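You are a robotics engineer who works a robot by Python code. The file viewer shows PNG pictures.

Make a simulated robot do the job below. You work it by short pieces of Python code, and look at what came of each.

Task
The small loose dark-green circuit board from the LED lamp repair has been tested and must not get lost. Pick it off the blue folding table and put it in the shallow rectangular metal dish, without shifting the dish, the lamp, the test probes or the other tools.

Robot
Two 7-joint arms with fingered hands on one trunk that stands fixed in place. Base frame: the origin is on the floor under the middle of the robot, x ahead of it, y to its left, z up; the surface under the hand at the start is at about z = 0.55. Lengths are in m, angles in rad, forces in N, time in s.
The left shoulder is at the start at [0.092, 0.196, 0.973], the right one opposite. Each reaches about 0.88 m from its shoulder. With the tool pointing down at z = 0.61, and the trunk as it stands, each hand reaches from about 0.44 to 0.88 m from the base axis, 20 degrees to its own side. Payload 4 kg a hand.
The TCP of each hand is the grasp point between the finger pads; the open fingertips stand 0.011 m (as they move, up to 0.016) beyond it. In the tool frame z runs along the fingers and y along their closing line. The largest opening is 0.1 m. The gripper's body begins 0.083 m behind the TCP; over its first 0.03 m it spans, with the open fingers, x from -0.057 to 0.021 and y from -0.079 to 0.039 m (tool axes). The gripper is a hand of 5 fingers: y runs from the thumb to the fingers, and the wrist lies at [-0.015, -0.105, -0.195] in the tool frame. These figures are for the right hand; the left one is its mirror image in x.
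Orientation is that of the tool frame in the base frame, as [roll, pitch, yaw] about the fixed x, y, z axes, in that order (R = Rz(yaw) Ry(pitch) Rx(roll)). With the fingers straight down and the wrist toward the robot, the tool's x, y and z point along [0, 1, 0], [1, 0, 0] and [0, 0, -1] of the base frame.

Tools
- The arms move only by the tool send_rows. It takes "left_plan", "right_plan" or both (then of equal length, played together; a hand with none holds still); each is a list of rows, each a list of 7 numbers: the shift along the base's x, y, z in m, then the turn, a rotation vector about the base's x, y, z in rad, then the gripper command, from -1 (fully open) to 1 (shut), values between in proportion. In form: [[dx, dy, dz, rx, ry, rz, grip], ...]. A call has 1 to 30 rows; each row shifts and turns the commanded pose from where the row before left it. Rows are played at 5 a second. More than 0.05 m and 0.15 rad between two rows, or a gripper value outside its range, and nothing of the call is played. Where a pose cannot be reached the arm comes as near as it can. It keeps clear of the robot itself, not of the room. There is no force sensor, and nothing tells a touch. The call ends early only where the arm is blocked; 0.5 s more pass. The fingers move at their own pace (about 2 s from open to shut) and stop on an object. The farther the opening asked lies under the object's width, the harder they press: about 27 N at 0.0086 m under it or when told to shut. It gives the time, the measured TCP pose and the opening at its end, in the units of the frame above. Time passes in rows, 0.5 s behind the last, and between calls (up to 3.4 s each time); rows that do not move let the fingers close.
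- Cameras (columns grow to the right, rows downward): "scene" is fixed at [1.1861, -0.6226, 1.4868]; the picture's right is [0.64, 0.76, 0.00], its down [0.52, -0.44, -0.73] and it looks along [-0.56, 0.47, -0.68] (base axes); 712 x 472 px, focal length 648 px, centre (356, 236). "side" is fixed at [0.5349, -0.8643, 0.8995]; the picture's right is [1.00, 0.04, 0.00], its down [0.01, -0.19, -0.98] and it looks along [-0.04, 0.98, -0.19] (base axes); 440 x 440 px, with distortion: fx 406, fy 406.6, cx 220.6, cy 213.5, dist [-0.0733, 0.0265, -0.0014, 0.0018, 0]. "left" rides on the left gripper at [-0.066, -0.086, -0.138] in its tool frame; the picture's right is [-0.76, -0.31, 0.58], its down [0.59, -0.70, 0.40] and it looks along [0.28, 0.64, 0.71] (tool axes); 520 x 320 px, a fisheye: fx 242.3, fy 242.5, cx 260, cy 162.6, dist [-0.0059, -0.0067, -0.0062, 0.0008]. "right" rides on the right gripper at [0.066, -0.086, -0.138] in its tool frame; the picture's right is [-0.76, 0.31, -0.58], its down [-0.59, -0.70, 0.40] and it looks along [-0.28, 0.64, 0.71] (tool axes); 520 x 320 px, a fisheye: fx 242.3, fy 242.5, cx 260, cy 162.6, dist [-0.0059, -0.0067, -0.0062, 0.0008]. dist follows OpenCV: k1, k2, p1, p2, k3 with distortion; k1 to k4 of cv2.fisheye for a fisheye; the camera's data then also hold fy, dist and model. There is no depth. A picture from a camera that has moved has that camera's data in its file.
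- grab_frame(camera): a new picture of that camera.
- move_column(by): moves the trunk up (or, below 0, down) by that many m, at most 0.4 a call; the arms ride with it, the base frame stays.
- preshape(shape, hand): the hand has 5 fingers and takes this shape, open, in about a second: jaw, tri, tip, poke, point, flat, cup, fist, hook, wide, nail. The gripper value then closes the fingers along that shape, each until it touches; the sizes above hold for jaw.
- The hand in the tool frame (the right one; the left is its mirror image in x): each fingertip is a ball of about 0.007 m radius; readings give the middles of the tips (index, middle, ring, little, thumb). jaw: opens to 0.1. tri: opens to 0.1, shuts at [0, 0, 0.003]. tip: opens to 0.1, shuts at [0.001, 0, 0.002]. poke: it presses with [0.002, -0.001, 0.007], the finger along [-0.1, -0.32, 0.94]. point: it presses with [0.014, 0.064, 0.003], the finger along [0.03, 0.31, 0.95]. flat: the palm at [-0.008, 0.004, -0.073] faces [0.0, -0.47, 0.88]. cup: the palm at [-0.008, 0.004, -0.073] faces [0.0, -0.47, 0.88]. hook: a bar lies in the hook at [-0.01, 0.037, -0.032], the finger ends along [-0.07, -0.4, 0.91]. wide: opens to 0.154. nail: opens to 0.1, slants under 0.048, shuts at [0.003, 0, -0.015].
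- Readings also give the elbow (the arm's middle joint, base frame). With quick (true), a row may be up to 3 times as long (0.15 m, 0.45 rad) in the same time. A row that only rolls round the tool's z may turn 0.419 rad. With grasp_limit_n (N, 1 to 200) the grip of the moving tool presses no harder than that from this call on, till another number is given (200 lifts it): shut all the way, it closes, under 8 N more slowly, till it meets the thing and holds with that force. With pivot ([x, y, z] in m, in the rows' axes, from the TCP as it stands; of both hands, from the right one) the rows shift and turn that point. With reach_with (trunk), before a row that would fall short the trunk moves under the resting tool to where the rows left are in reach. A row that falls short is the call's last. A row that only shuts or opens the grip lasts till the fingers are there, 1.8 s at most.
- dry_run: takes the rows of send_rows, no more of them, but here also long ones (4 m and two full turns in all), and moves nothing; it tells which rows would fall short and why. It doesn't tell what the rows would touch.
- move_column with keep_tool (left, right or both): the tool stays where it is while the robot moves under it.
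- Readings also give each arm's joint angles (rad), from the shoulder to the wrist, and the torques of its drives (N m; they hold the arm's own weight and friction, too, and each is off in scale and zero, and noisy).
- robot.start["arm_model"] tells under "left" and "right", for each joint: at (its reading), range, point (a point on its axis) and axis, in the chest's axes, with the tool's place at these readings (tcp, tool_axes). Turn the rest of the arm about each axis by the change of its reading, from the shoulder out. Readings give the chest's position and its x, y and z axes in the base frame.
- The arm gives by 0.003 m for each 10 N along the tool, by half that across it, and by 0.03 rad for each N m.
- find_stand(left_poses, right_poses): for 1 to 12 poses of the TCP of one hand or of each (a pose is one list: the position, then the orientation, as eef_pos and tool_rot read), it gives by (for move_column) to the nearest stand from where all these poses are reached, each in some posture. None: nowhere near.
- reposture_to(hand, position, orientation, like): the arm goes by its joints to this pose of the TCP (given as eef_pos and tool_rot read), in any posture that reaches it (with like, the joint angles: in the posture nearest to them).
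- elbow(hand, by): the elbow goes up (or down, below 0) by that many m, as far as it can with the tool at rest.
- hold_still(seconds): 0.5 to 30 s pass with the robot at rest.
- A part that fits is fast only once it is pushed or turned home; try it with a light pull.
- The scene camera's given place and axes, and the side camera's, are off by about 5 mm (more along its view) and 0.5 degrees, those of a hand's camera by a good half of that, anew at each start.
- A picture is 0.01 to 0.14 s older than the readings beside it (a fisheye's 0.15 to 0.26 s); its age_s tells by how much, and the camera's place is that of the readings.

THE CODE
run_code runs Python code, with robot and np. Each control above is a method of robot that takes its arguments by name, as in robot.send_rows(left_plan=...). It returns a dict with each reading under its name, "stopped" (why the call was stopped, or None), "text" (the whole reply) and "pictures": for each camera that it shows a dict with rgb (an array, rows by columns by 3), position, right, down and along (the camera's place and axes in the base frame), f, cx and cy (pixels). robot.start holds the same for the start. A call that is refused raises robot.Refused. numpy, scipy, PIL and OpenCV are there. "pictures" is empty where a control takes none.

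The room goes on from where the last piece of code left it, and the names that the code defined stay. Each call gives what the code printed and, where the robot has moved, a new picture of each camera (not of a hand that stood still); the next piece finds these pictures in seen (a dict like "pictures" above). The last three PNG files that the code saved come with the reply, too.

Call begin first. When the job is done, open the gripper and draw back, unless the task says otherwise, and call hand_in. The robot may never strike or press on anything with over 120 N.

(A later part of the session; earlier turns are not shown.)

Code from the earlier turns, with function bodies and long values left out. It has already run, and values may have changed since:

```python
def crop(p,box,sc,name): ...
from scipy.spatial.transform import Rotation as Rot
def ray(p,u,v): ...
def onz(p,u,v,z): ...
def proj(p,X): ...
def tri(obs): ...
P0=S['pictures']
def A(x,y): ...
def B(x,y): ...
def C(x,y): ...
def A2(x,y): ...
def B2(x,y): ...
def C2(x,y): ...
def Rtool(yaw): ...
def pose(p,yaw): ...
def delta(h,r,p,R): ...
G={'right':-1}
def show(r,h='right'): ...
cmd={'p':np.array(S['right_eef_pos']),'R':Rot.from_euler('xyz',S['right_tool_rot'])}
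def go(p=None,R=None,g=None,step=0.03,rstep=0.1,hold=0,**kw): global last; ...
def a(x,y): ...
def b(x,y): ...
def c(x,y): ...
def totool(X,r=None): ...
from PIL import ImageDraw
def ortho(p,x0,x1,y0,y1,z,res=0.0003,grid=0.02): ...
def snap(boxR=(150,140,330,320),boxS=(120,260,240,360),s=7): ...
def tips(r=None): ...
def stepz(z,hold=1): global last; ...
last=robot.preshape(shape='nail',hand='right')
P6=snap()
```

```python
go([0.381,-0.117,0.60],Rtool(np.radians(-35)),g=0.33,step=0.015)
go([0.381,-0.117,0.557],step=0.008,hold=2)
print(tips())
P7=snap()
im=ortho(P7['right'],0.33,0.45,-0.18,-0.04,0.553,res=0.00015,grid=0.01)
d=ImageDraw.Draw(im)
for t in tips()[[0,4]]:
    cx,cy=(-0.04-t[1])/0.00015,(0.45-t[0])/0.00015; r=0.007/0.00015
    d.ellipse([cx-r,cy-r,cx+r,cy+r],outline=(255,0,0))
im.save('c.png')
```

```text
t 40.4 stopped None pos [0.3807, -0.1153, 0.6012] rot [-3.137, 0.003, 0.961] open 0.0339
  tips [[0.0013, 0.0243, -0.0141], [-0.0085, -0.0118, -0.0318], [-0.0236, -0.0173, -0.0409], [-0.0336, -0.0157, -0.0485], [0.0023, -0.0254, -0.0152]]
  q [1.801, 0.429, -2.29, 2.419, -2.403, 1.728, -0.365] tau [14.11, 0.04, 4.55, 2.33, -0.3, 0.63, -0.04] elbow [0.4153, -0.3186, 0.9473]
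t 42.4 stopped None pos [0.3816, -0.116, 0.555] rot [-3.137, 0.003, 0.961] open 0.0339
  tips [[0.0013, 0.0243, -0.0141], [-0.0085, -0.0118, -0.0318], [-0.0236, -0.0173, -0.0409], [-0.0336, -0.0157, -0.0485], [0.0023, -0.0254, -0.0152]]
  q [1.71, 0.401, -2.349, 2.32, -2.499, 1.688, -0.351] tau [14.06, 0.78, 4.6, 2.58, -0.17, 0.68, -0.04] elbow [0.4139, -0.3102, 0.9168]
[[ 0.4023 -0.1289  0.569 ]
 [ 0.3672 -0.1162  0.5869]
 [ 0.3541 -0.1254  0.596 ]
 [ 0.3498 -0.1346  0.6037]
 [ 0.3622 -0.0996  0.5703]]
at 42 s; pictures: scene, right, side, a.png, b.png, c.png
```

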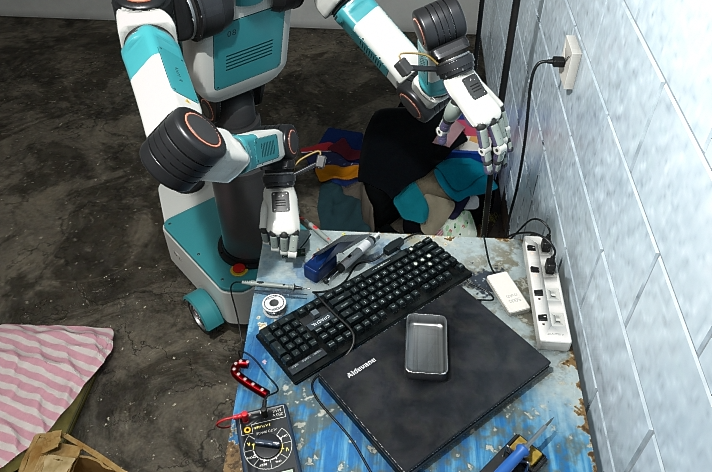

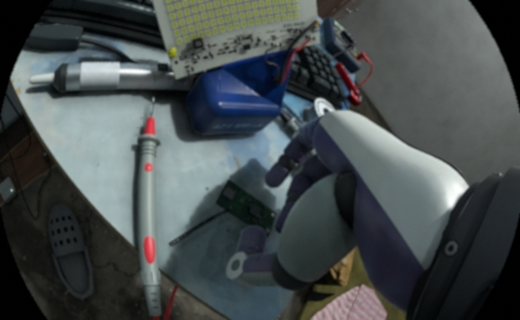

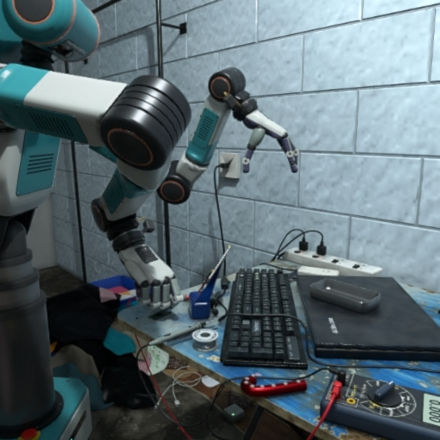

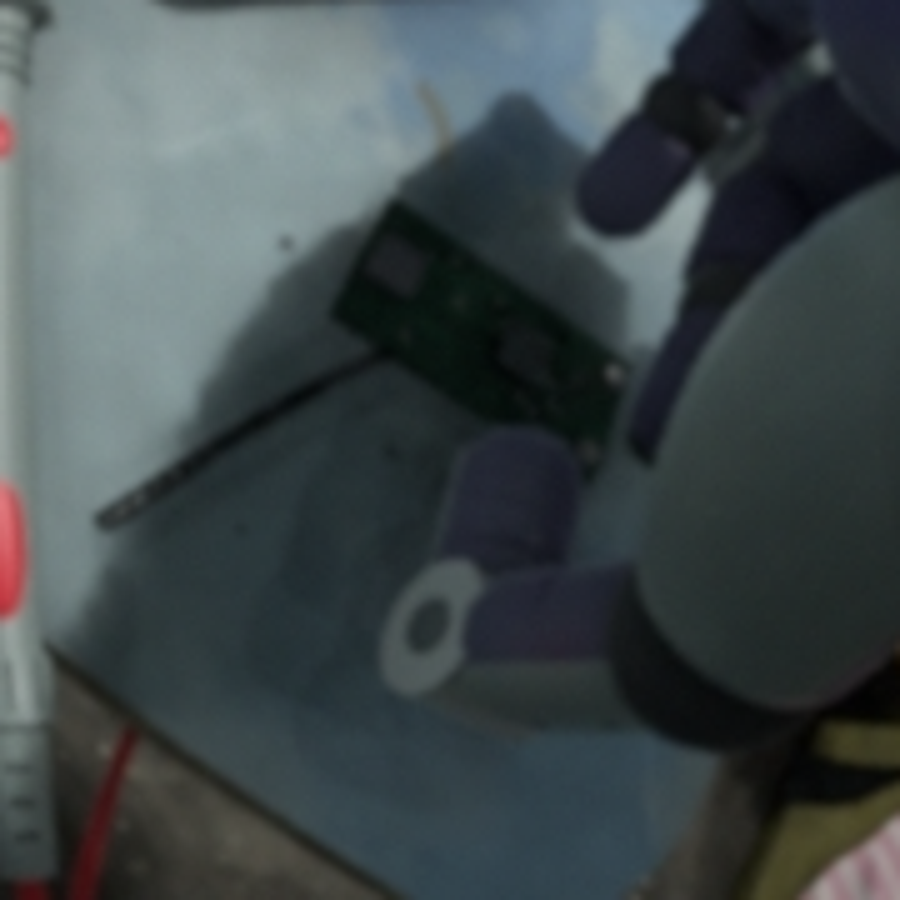

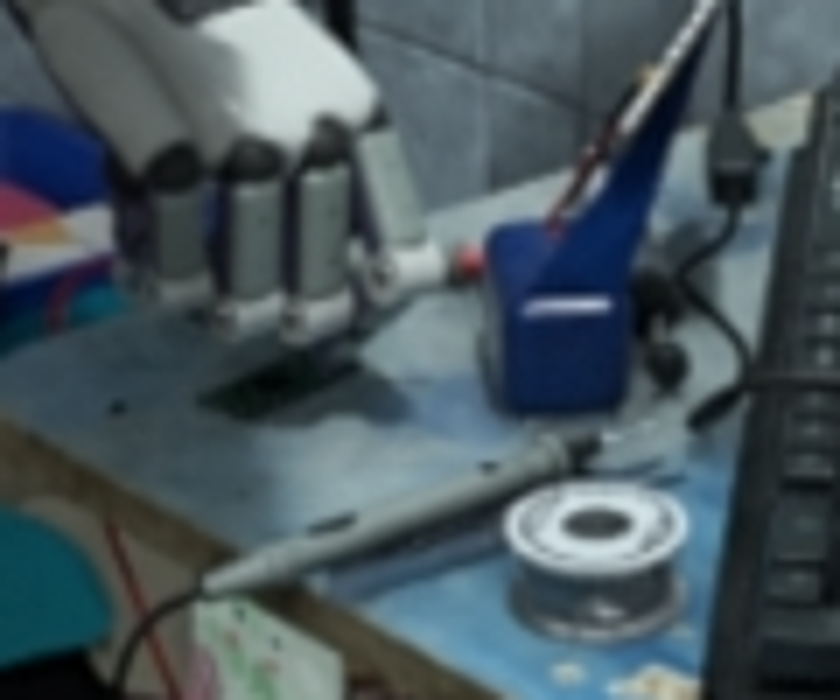

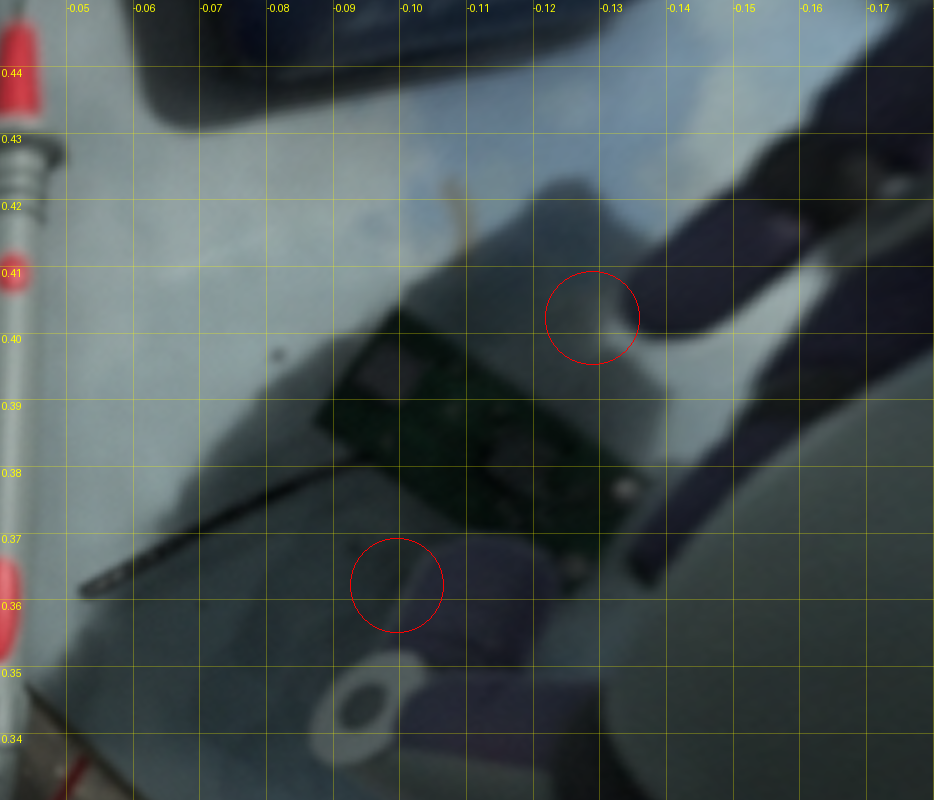

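```python
go([0.381,-0.117,0.551],step=0.003,hold=1)
for z in [0.549,0.548,0.547,0.546,0.545,0.544,0.543,0.542,0.541,0.540]:
    e=stepz(z)
    if e>0.0009: break
P8=snap()
```

```text
t 43.1 stopped None pos [0.3816, -0.117, 0.549] rot [-3.137, 0.003, 0.961] open 0.0339
  tips [[0.0013, 0.0243, -0.0141], [-0.0085, -0.0118, -0.0318], [-0.0236, -0.0173, -0.0409], [-0.0336, -0.0157, -0.0485], [0.0023, -0.0254, -0.0152]]
  q [1.698, 0.398, -2.356, 2.304, -2.513, 1.681, -0.349] tau [13.38, 0.72, 4.18, 2.58, -0.31, 0.59, 0.0] elbow [0.4097, -0.3098, 0.913]
0.5490 [0.3817, -0.1158, 0.5475] err -0.0015 [-3.138, 0.003, 0.966] [0.0013, 0.0243, -0.0141] [0.0023, -0.0254, -0.0152] [13.16, -0.2, 4.7, 2.11, -0.18, 0.75, 0.04] None
0.5480 [0.382, -0.1167, 0.5466] err -0.0014 [-3.14, 0.002, 0.962] [0.0013, 0.0243, -0.0141] [0.0023, -0.0254, -0.0152] [13.32, 0.7, 4.16, 2.57, -0.34, 0.6, 0.05] None
0.5470 [0.3808, -0.1174, 0.5464] err -0.0006 [-3.14, 0.002, 0.962] [0.0013, 0.0243, -0.0141] [0.0023, -0.0254, -0.0152] [13.22, -0.2, 4.46, 2.09, -0.27, 0.74, 0.05] None
0.5460 [0.3828, -0.1156, 0.5449] err -0.0011 [-3.14, 0.002, 0.962] [0.0013, 0.0243, -0.0141] [0.0023, -0.0254, -0.0152] [13.07, -0.25, 4.0, 2.41, -0.24, 0.57, 0.02] None
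0.5450 [0.3816, -0.1169, 0.5444] err -0.0006 [-3.141, 0.002, 0.962] [0.0013, 0.0243, -0.0141] [0.0023, -0.0254, -0.0152] [12.5, -0.19, 4.15, 2.34, -0.14, 0.39, -0.04] None
0.5440 [0.3818, -0.1174, 0.5445] err 0.0005 [-3.14, 0.0, 0.962] [0.0019, 0.0225, -0.0135] [0.0023, -0.0254, -0.0152] [12.48, 0.18, 3.54, 2.65, 0.09, 0.23, -0.04] None
0.5430 [0.3816, -0.117, 0.5444] err 0.0014 [3.141, -0.003, 0.961] [0.0021, 0.0236, -0.0134] [0.0023, -0.0254, -0.0152] [11.22, -0.33, 3.03, 2.29, 0.2, -0.24, -0.14] None
at 48 s; pictures: scene, right, side, a.png, b.png
```

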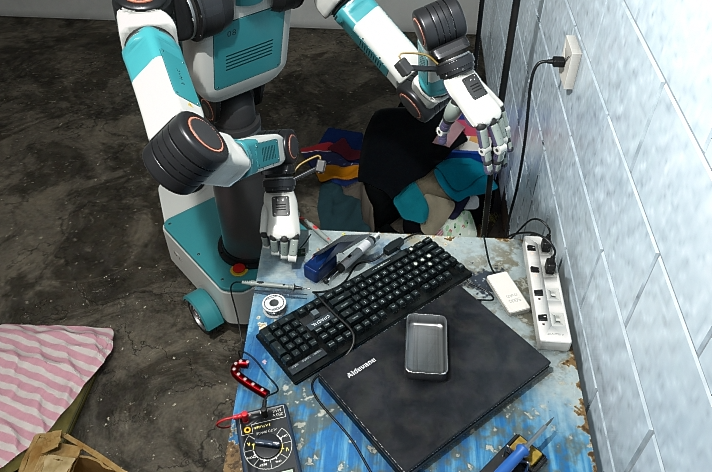

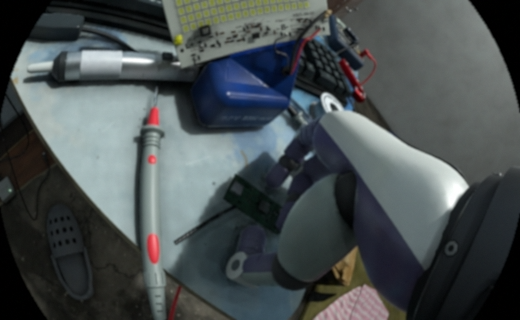

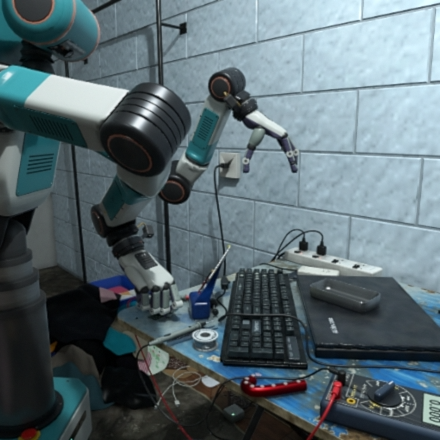

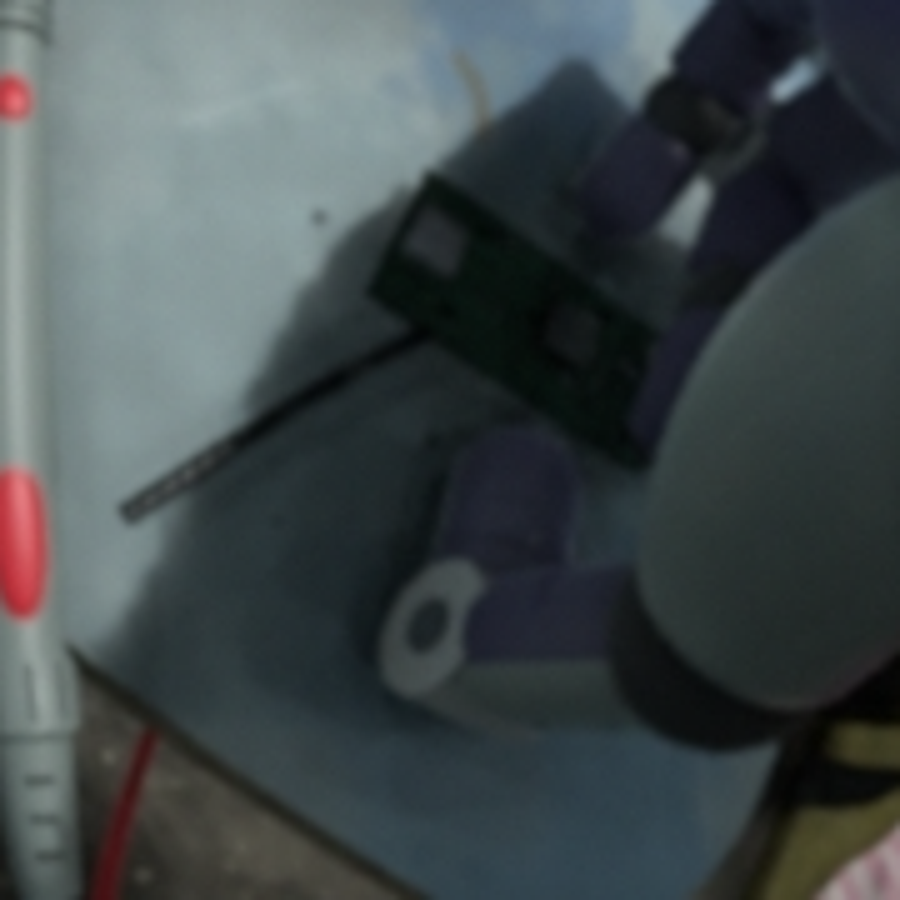

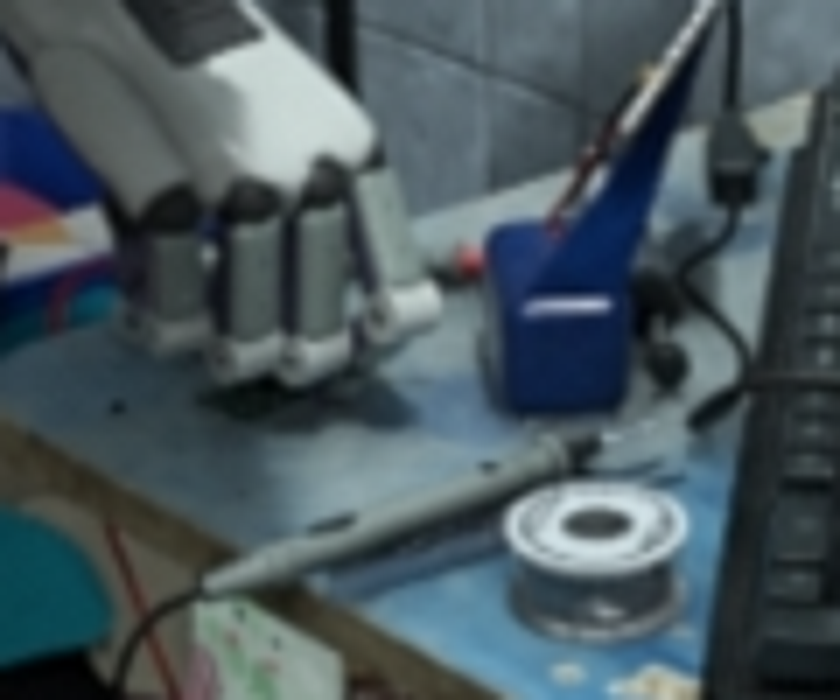

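```python
G['right']=1
last=robot.send_rows(right_plan=[[0,0,0,0,0,0,1]]*4,grasp_limit_n=5); show(last)
P9=snap()
```

```text
t 50.1 stopped None pos [0.3811, -0.1152, 0.5428] rot [-3.141, 0.0, 0.96] open 0.0146
  tips [[0.0032, 0.0138, -0.0145], [-0.008, -0.0165, -0.042], [-0.0226, -0.0195, -0.0491], [-0.0307, -0.0179, -0.0581], [0.0029, -0.0162, -0.015]]
  q [1.684, 0.394, -2.363, 2.288, -2.525, 1.676, -0.346] tau [12.28, 0.69, 3.44, 1.71, 0.02, 0.13, -0.07] elbow [0.4127, -0.3112, 0.908]
at 50 s; pictures: scene, right, side, a.png, b.png
```

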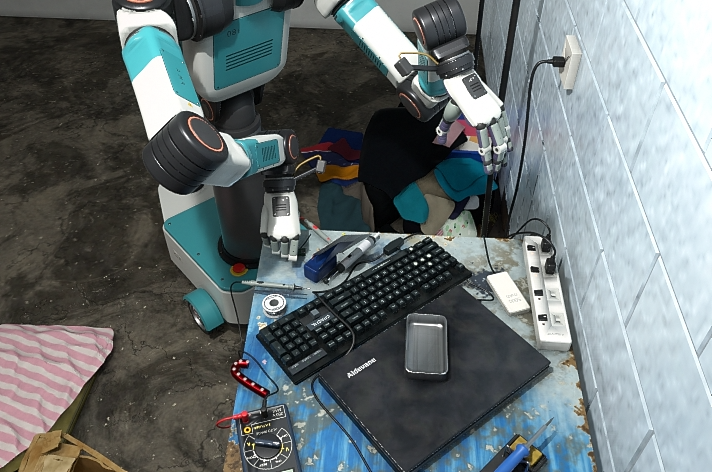

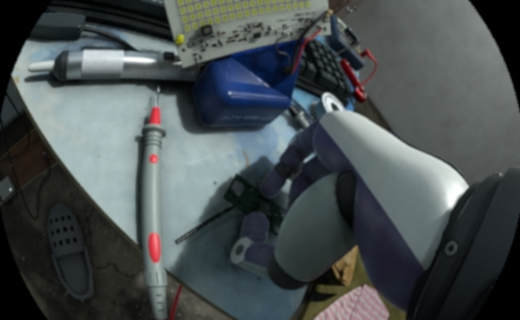

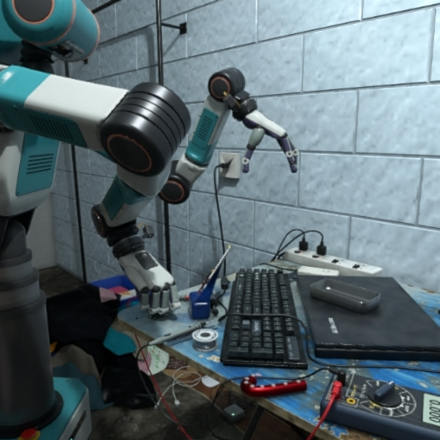

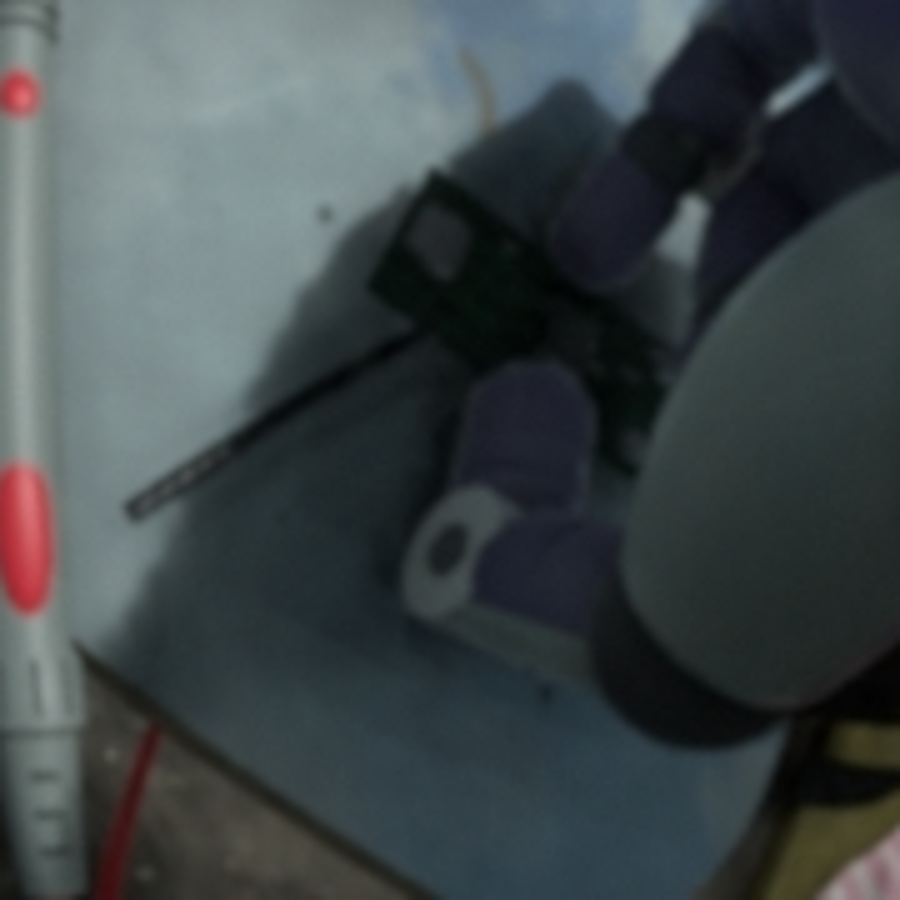

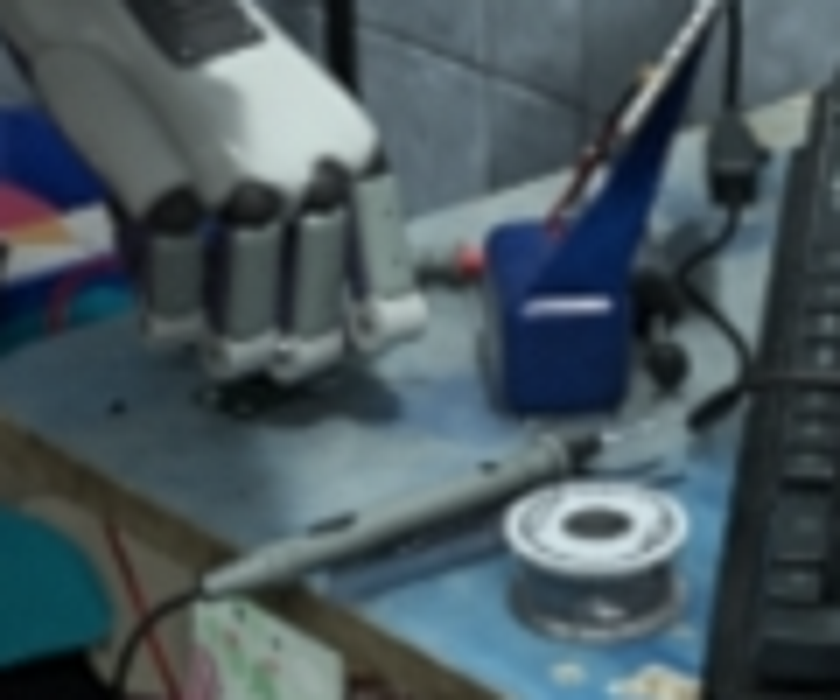

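```python
go(cmd['p']+[0,0,0.024],step=0.008,hold=1)
P10=snap()
```

```text
t 51.2 stopped None pos [0.3813, -0.1174, 0.5655] rot [-3.137, 0.002, 0.965] open 0.014
  tips [[0.0032, 0.0138, -0.0145], [-0.0072, -0.0155, -0.0459], [-0.0233, -0.0202, -0.0523], [-0.0324, -0.017, -0.0603], [0.0029, -0.0162, -0.015]]
  q [1.728, 0.41, -2.335, 2.344, -2.482, 1.7, -0.356] tau [13.93, 0.72, 4.54, 2.33, -0.21, 0.65, -0.02] elbow [0.4146, -0.3116, 0.9231]
at 51 s; pictures: scene, right, side, a.png, b.png
```

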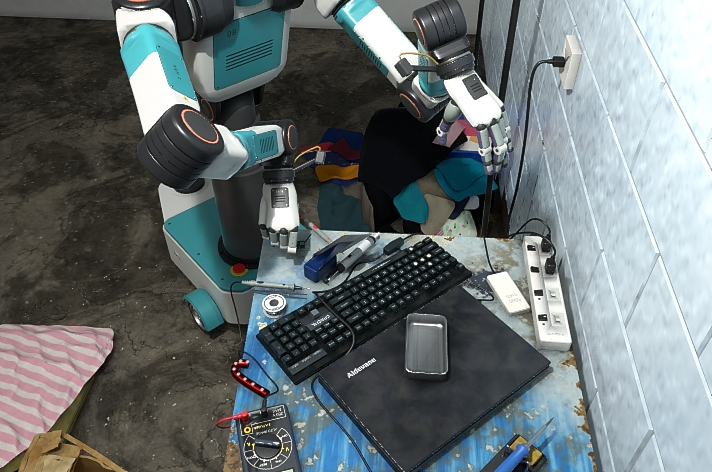

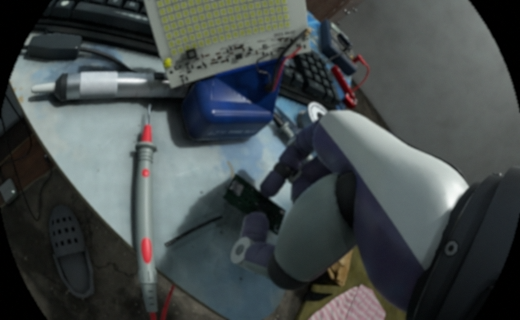

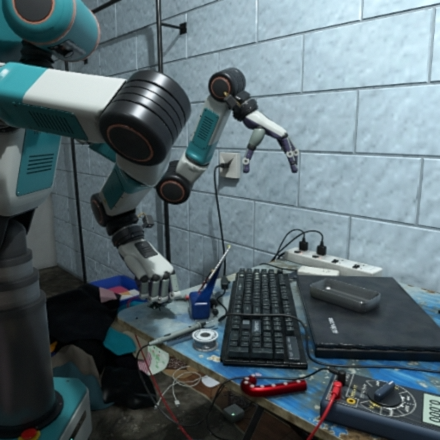

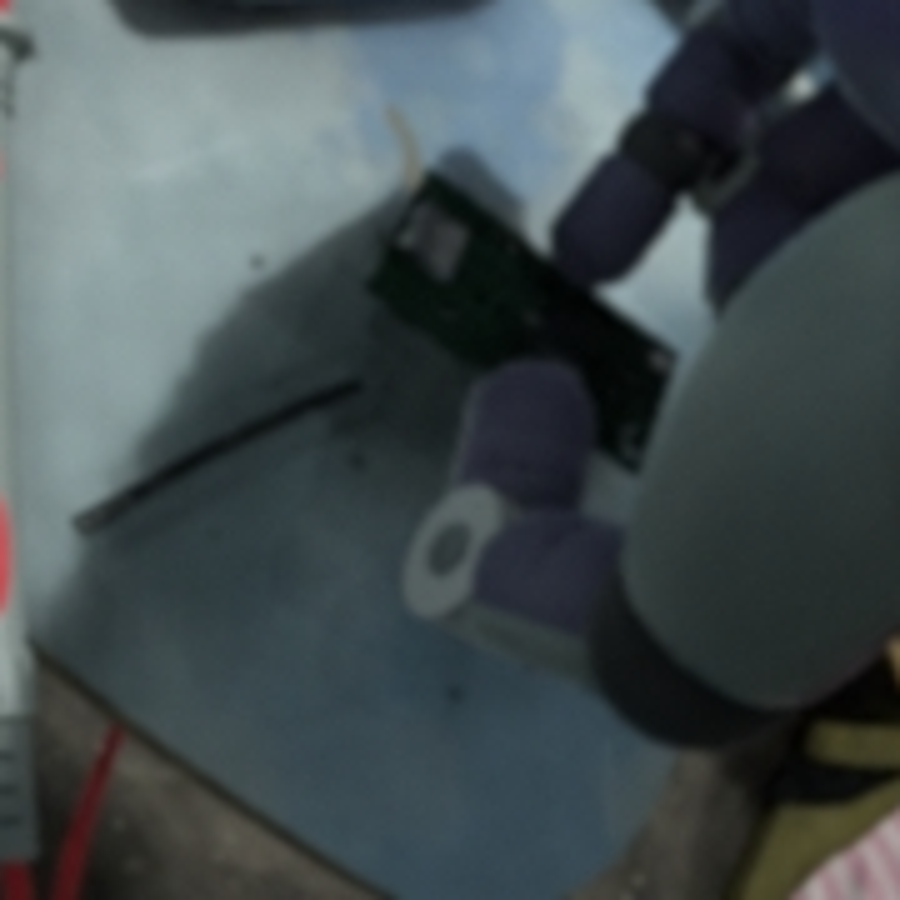

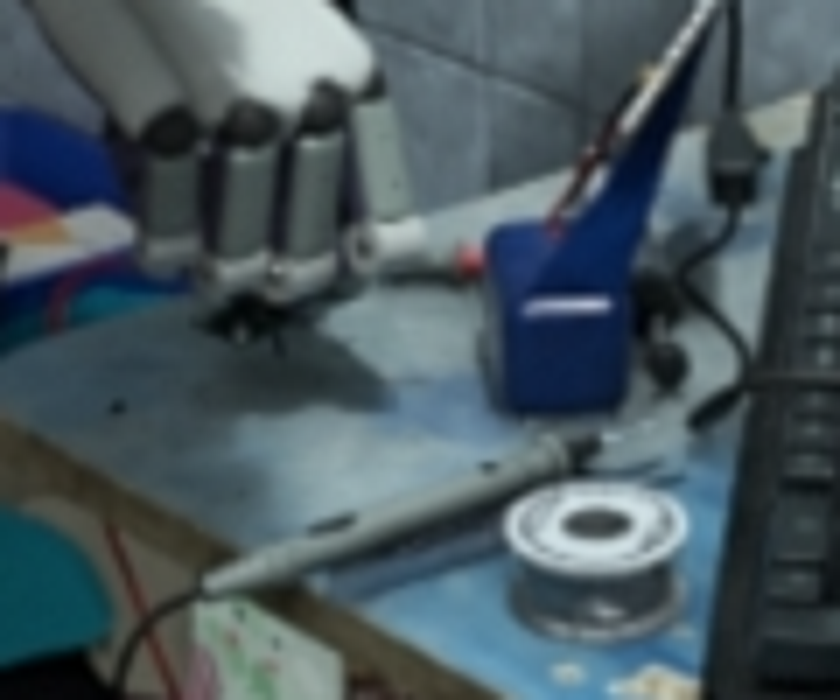

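```python
way=[([0.386,-0.125,0.62],-35),([0.42,-0.18,0.70],-20),([0.52,-0.21,0.72],0),([0.62,-0.19,0.70],0)]
rows=[];p=cmd['p'];R=cmd['R']
for q,yw in way:
    Rn=Rtool(np.radians(yw)); rows.append([float(x) for x in list(np.array(q)-p)+list((Rn*R.inv()).as_rotvec())+[1]]); p=np.array(q);R=Rn
dr=robot.dry_run(right_plan=rows); print(dr['text'])
if 'every row is in reach' in dr['text']:
    go(way[0][0],step=0.008)
    for q,yw in way[1:]:
        go(q,Rtool(np.radians(yw)),step=0.012,rstep=0.04)
        if last['right_opening']<0.008 or last['stopped']: break
    Pa={c:robot.grab_frame(camera=c)['pictures'][c] for c in ['right','side','scene','left']}
    crop(Pa['right'],(150,140,330,320),5,'a.png')
    for c_,n in [('side','b.png'),('left','c.png')]:
        u,v=proj(Pa[c_],np.array(last['right_eef_pos'])+[0,0,0.04])[0]; u,v=int(u),int(v); print(c_,u,v)
        crop(Pa[c_],(u-60,v-60,u+60,v+60),8,n)
```

```text
right hand would fall short: row 2, 3 (row 2: joint 4 at its end (1 is at the shoulder); short by 0.067 m and 0.175 rad; another posture of the arm reaches the last pose; with reach_with the robot looks for a place from which the rows are in reach)
right fingertips at the last pose, as now bent (base frame): [[0.634, -0.187, 0.714], [0.605, -0.198, 0.745], [0.6, -0.213, 0.751], [0.603, -0.222, 0.759], [0.604, -0.187, 0.714]]
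at 51 s; pictures: scene, side
```

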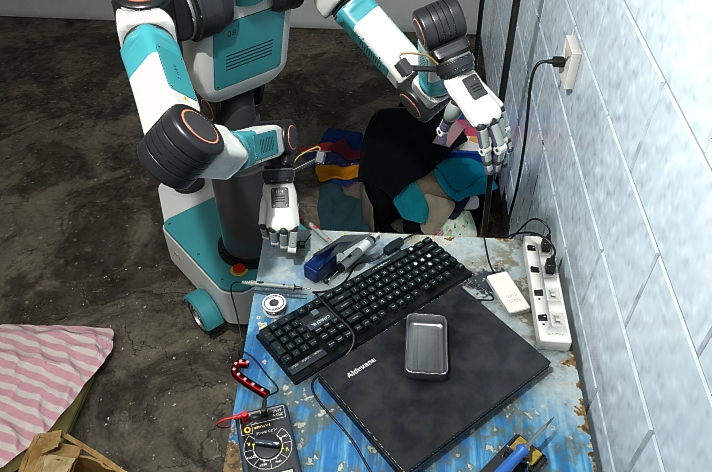

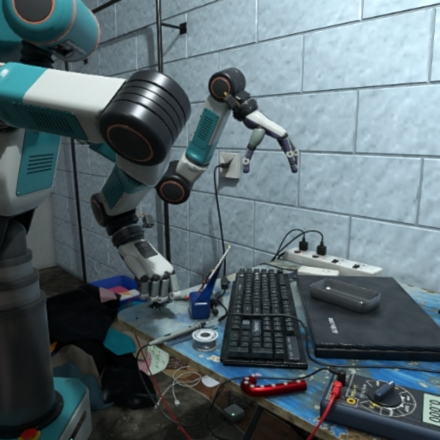

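```python
def test(way,g=1):
    rows=[];p=cmd['p'];R=cmd['R']
    for q,yw in way:
        Rn=yw if isinstance(yw,Rot) else Rtool(np.radians(yw)); rows.append([float(x) for x in list(np.array(q)-p)+list((Rn*R.inv()).as_rotvec())+[g]]); p=np.array(q);R=Rn
    dr=robot.dry_run(right_plan=rows); print(dr['text']); return 'every row is in reach' in dr['text']
way=[([0.386,-0.118,0.61],-35),([0.425,-0.125,0.665],-35),([0.46,-0.135,0.72],-35),([0.55,-0.17,0.73],-20),([0.62,-0.19,0.70],0)]
if test(way):
    go(way[0][0],step=0.008)
    for q,yw in way[1:]:
        go(q,Rtool(np.radians(yw)),step=0.012,rstep=0.04)
        if last['right_opening']<0.008 or last['stopped']: break
    Pa={c:robot.grab_frame(camera=c)['pictures'][c] for c in ['right','side','scene','left']}
    crop(Pa['right'],(150,140,330,320),5,'a.png')
    for c_,n in [('side','b.png'),('left','c.png')]:
        u,v=proj(Pa[c_],np.array(last['right_eef_pos'])+[0,0,0.04])[0]; u,v=int(u),int(v); print(c_,u,v)
        crop(Pa[c_],(u-60,v-60,u+60,v+60),8,n)
```

```text
every row is in reach
right fingertips at the last pose, as now bent (base frame): [[0.634, -0.187, 0.714], [0.605, -0.198, 0.745], [0.6, -0.213, 0.751], [0.603, -0.222, 0.759], [0.604, -0.187, 0.714]]
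t 52.8 stopped None pos [0.3853, -0.1167, 0.6084] rot [-3.139, 0.001, 0.963] open 0.014
  tips [[0.0032, 0.0138, -0.0145], [-0.0072, -0.0155, -0.0459], [-0.0233, -0.0202, -0.0523], [-0.0324, -0.017, -0.0603], [0.0029, -0.0162, -0.015]]
  q [1.819, 0.447, -2.271, 2.426, -2.388, 1.726, -0.389] tau [14.0, -0.12, 4.83, 1.71, -0.2, 0.74, 0.0] elbow [0.4109, -0.3256, 0.9553]
t 54.4 stopped None pos [0.4248, -0.1259, 0.6631] rot [-3.137, 0.003, 0.963] open 0.0134
  tips [[0.0042, 0.0139, -0.0152], [-0.0072, -0.0155, -0.0459], [-0.0229, -0.0185, -0.0531], [-0.0324, -0.017, -0.0603], [0.0013, -0.0168, -0.0141]]
  q [1.991, 0.539, -2.196, 2.428, -2.246, 1.656, -0.548] tau [14.21, -0.32, 5.37, 0.76, -0.39, 0.66, 0.04] elbow [0.4025, -0.353, 1.0073]
t 56.0 stopped None pos [0.4592, -0.1358, 0.7191] rot [-3.139, 0.001, 0.963] open 0.0138
  tips [[0.0042, 0.0139, -0.0152], [-0.0072, -0.0155, -0.0459], [-0.0229, -0.0185, -0.0531], [-0.0324, -0.017, -0.0603], [0.0032, -0.0163, -0.0141]]
  q [2.129, 0.628, -2.112, 2.391, -2.108, 1.614, -0.733] tau [14.35, -1.09, 5.83, -0.51, -0.52, 0.52, 0.05] elbow [0.3743, -0.3777, 1.0467]
t 58.3 stopped None pos [0.55, -0.1712, 0.7298] rot [3.139, 0.0, 1.22] open 0.0138
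  tips [[0.0042, 0.0139, -0.0152], [-0.0072, -0.0155, -0.0459], [-0.0229, -0.0185, -0.0531], [-0.0324, -0.017, -0.0603], [0.0032, -0.0163, -0.0141]]
  q [2.201, 0.78, -2.187, 2.18, -2.21, 1.281, -1.237] tau [15.41, -2.41, 7.29, -0.88, -0.58, 0.26, 0.05] elbow [0.3421, -0.4187, 1.0542]
t 60.6 stopped None pos [0.62, -0.1909, 0.7014] rot [-3.141, 0.007, 1.569] open 0.0138
  tips [[0.0042, 0.0139, -0.0152], [-0.0072, -0.0155, -0.0459], [-0.0229, -0.0185, -0.0531], [-0.0324, -0.017, -0.0603], [0.0032, -0.0163, -0.0141]]
  q [2.107, 0.829, -2.183, 1.918, -2.229, 0.902, -1.738] tau [16.33, -1.22, 7.61, -1.28, -0.59, -0.04, 0.06] elbow [0.3348, -0.4326, 1.027]
side 288 230
left 500 63
at 61 s; pictures: scene, right, side, a.png, b.png, c.png
```

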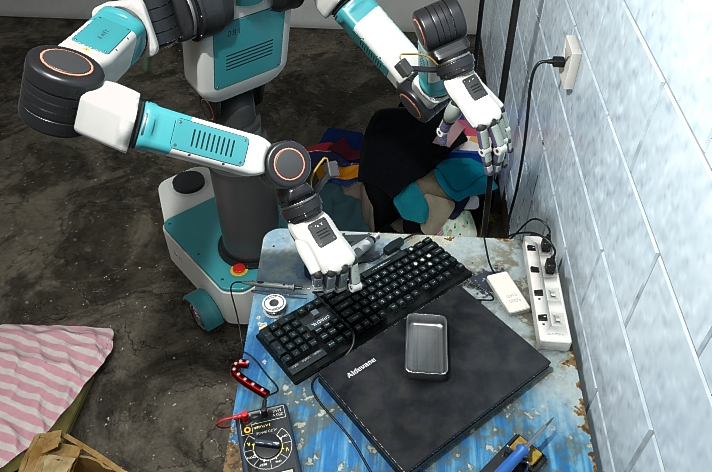

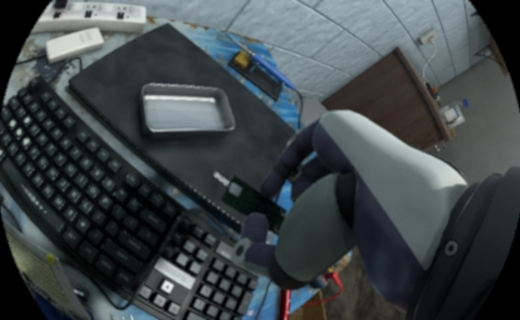

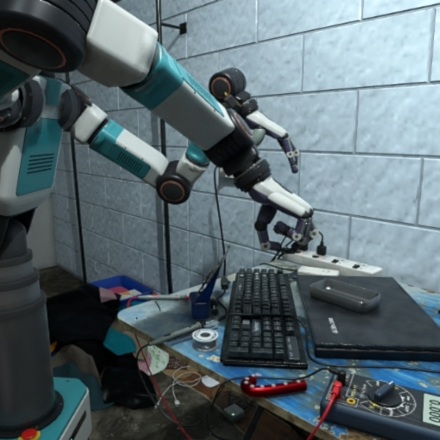

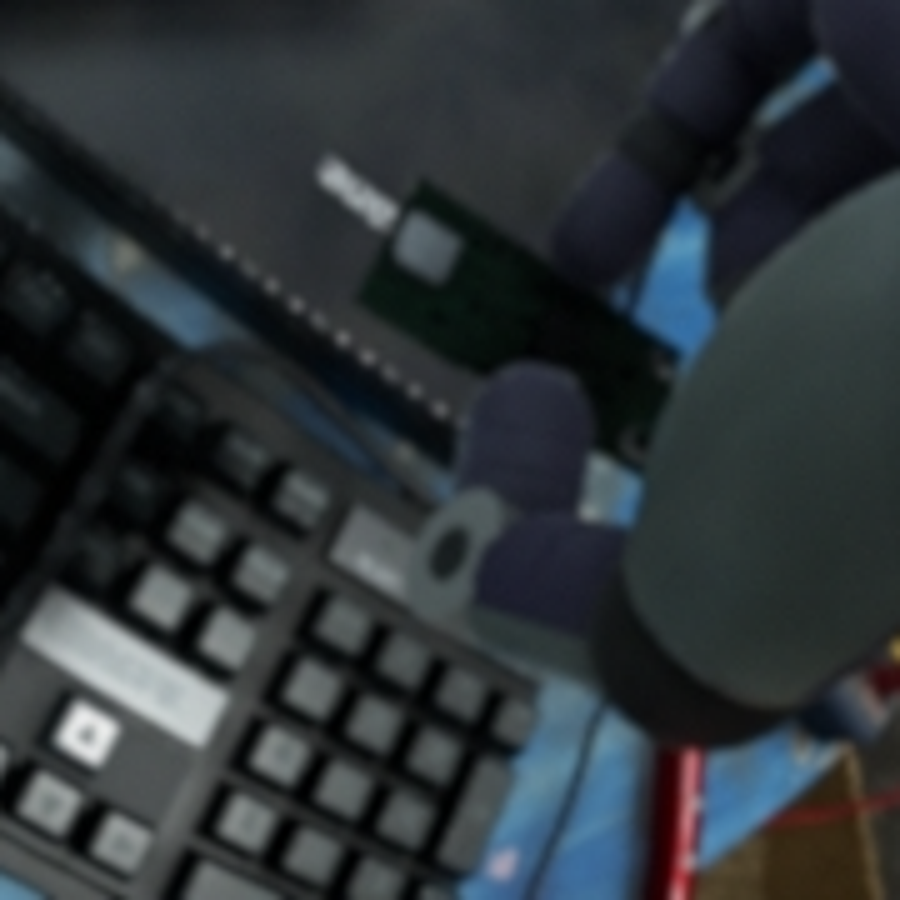

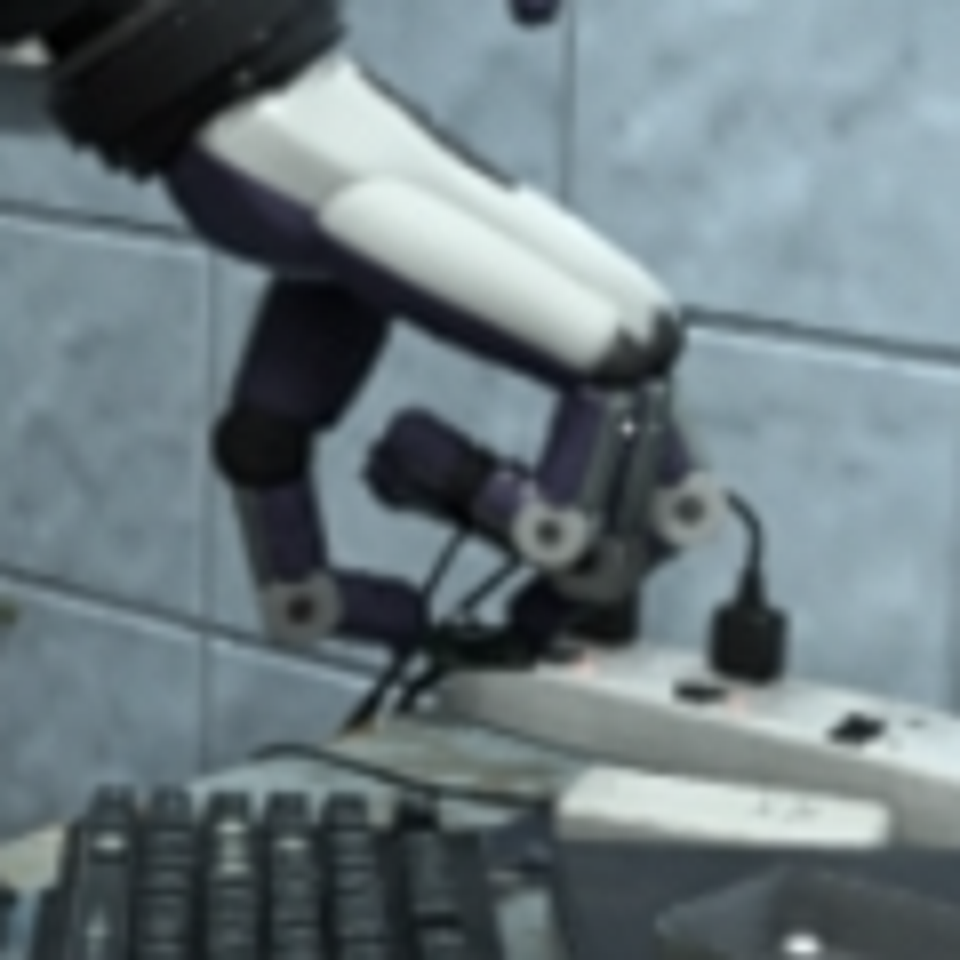

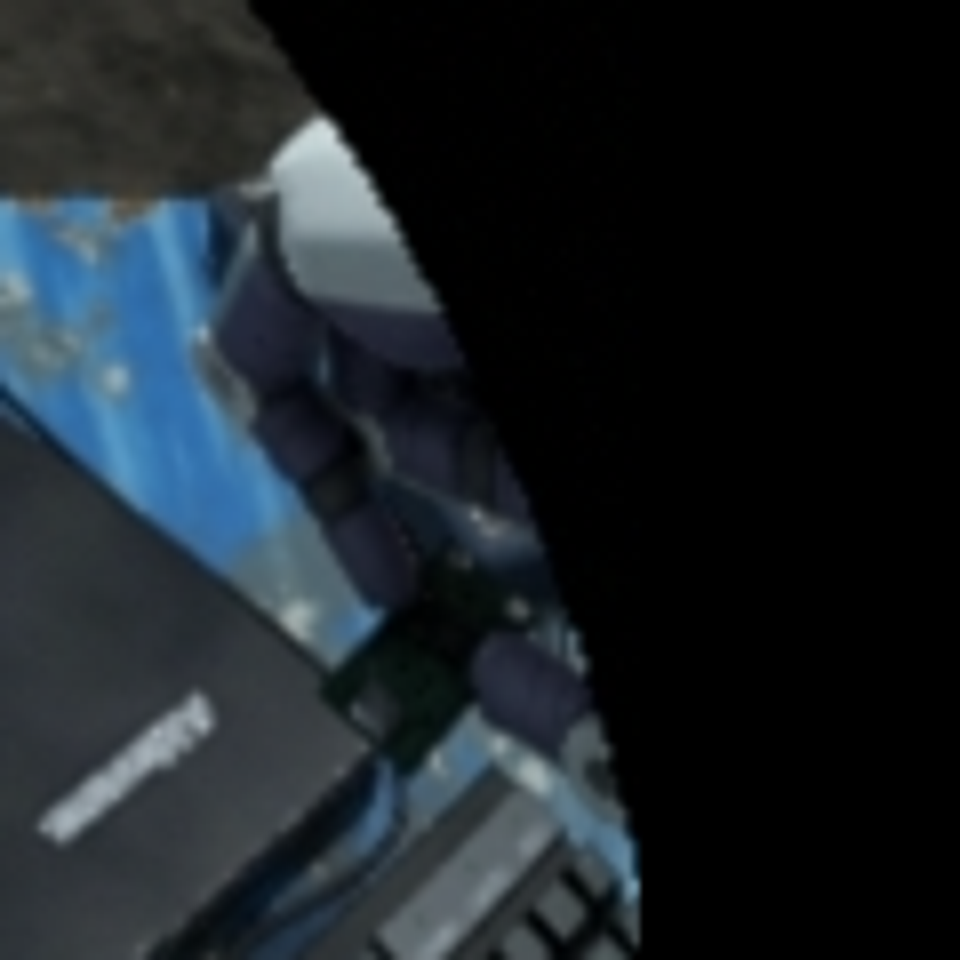

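```python
way=[([0.69,-0.14,0.68],-25),([0.745,-0.10,0.665],-45)]
if test(way+[([0.745,-0.10,0.58],-45)]):
    for q,yw in way:
        go(q,Rtool(np.radians(yw)),step=0.012,rstep=0.05)
    Pb={c:robot.grab_frame(camera=c)['pictures'][c] for c in ['right','side','scene','left']}
    ortho(Pb['right'],0.65,0.84,-0.19,0.0,0.605,res=0.00022,grid=0.01).save('a.png')
    ortho(Pa['right'],0.65,0.84,-0.19,0.0,0.605,res=0.00022,grid=0.01).save('b.png')
    ortho(P0['left'],0.65,0.84,-0.19,0.0,0.605,res=0.00022,grid=0.01).save('c.png')
```

```text
every row is in reach
right fingertips at the last pose, as now bent (base frame): [[0.758, -0.107, 0.595], [0.729, -0.095, 0.626], [0.715, -0.103, 0.633], [0.71, -0.111, 0.64], [0.736, -0.087, 0.594]]
t 62.9 stopped None pos [0.6903, -0.1406, 0.6808] rot [3.14, 0.007, 1.132] open 0.0138
  tips [[0.0042, 0.0139, -0.0152], [-0.0072, -0.0155, -0.0459], [-0.0229, -0.0185, -0.0531], [-0.0324, -0.017, -0.0603], [0.0032, -0.0163, -0.0141]]
  q [1.965, 0.49, -2.084, 1.557, -2.135, 1.152, -1.401] tau [19.75, -0.46, 7.14, -2.01, -0.69, 0.01, -0.04] elbow [0.4056, -0.3319, 1.0055]
t 64.6 stopped None pos [0.7444, -0.0994, 0.6644] rot [-3.136, 0.006, 0.779] open 0.0138
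  tips [[0.0042, 0.0139, -0.0152], [-0.0072, -0.0155, -0.0459], [-0.0229, -0.0185, -0.0531], [-0.0324, -0.017, -0.0603], [0.0032, -0.0163, -0.0141]]
  q [1.84, 0.187, -2.018, 1.052, -1.988, 1.3, -1.319] tau [22.57, 0.63, 5.47, -2.12, -0.72, 0.19, 0.03] elbow [0.4363, -0.2315, 0.9696]
at 65 s; pictures: scene, right, side, a.png, b.png, c.png
```

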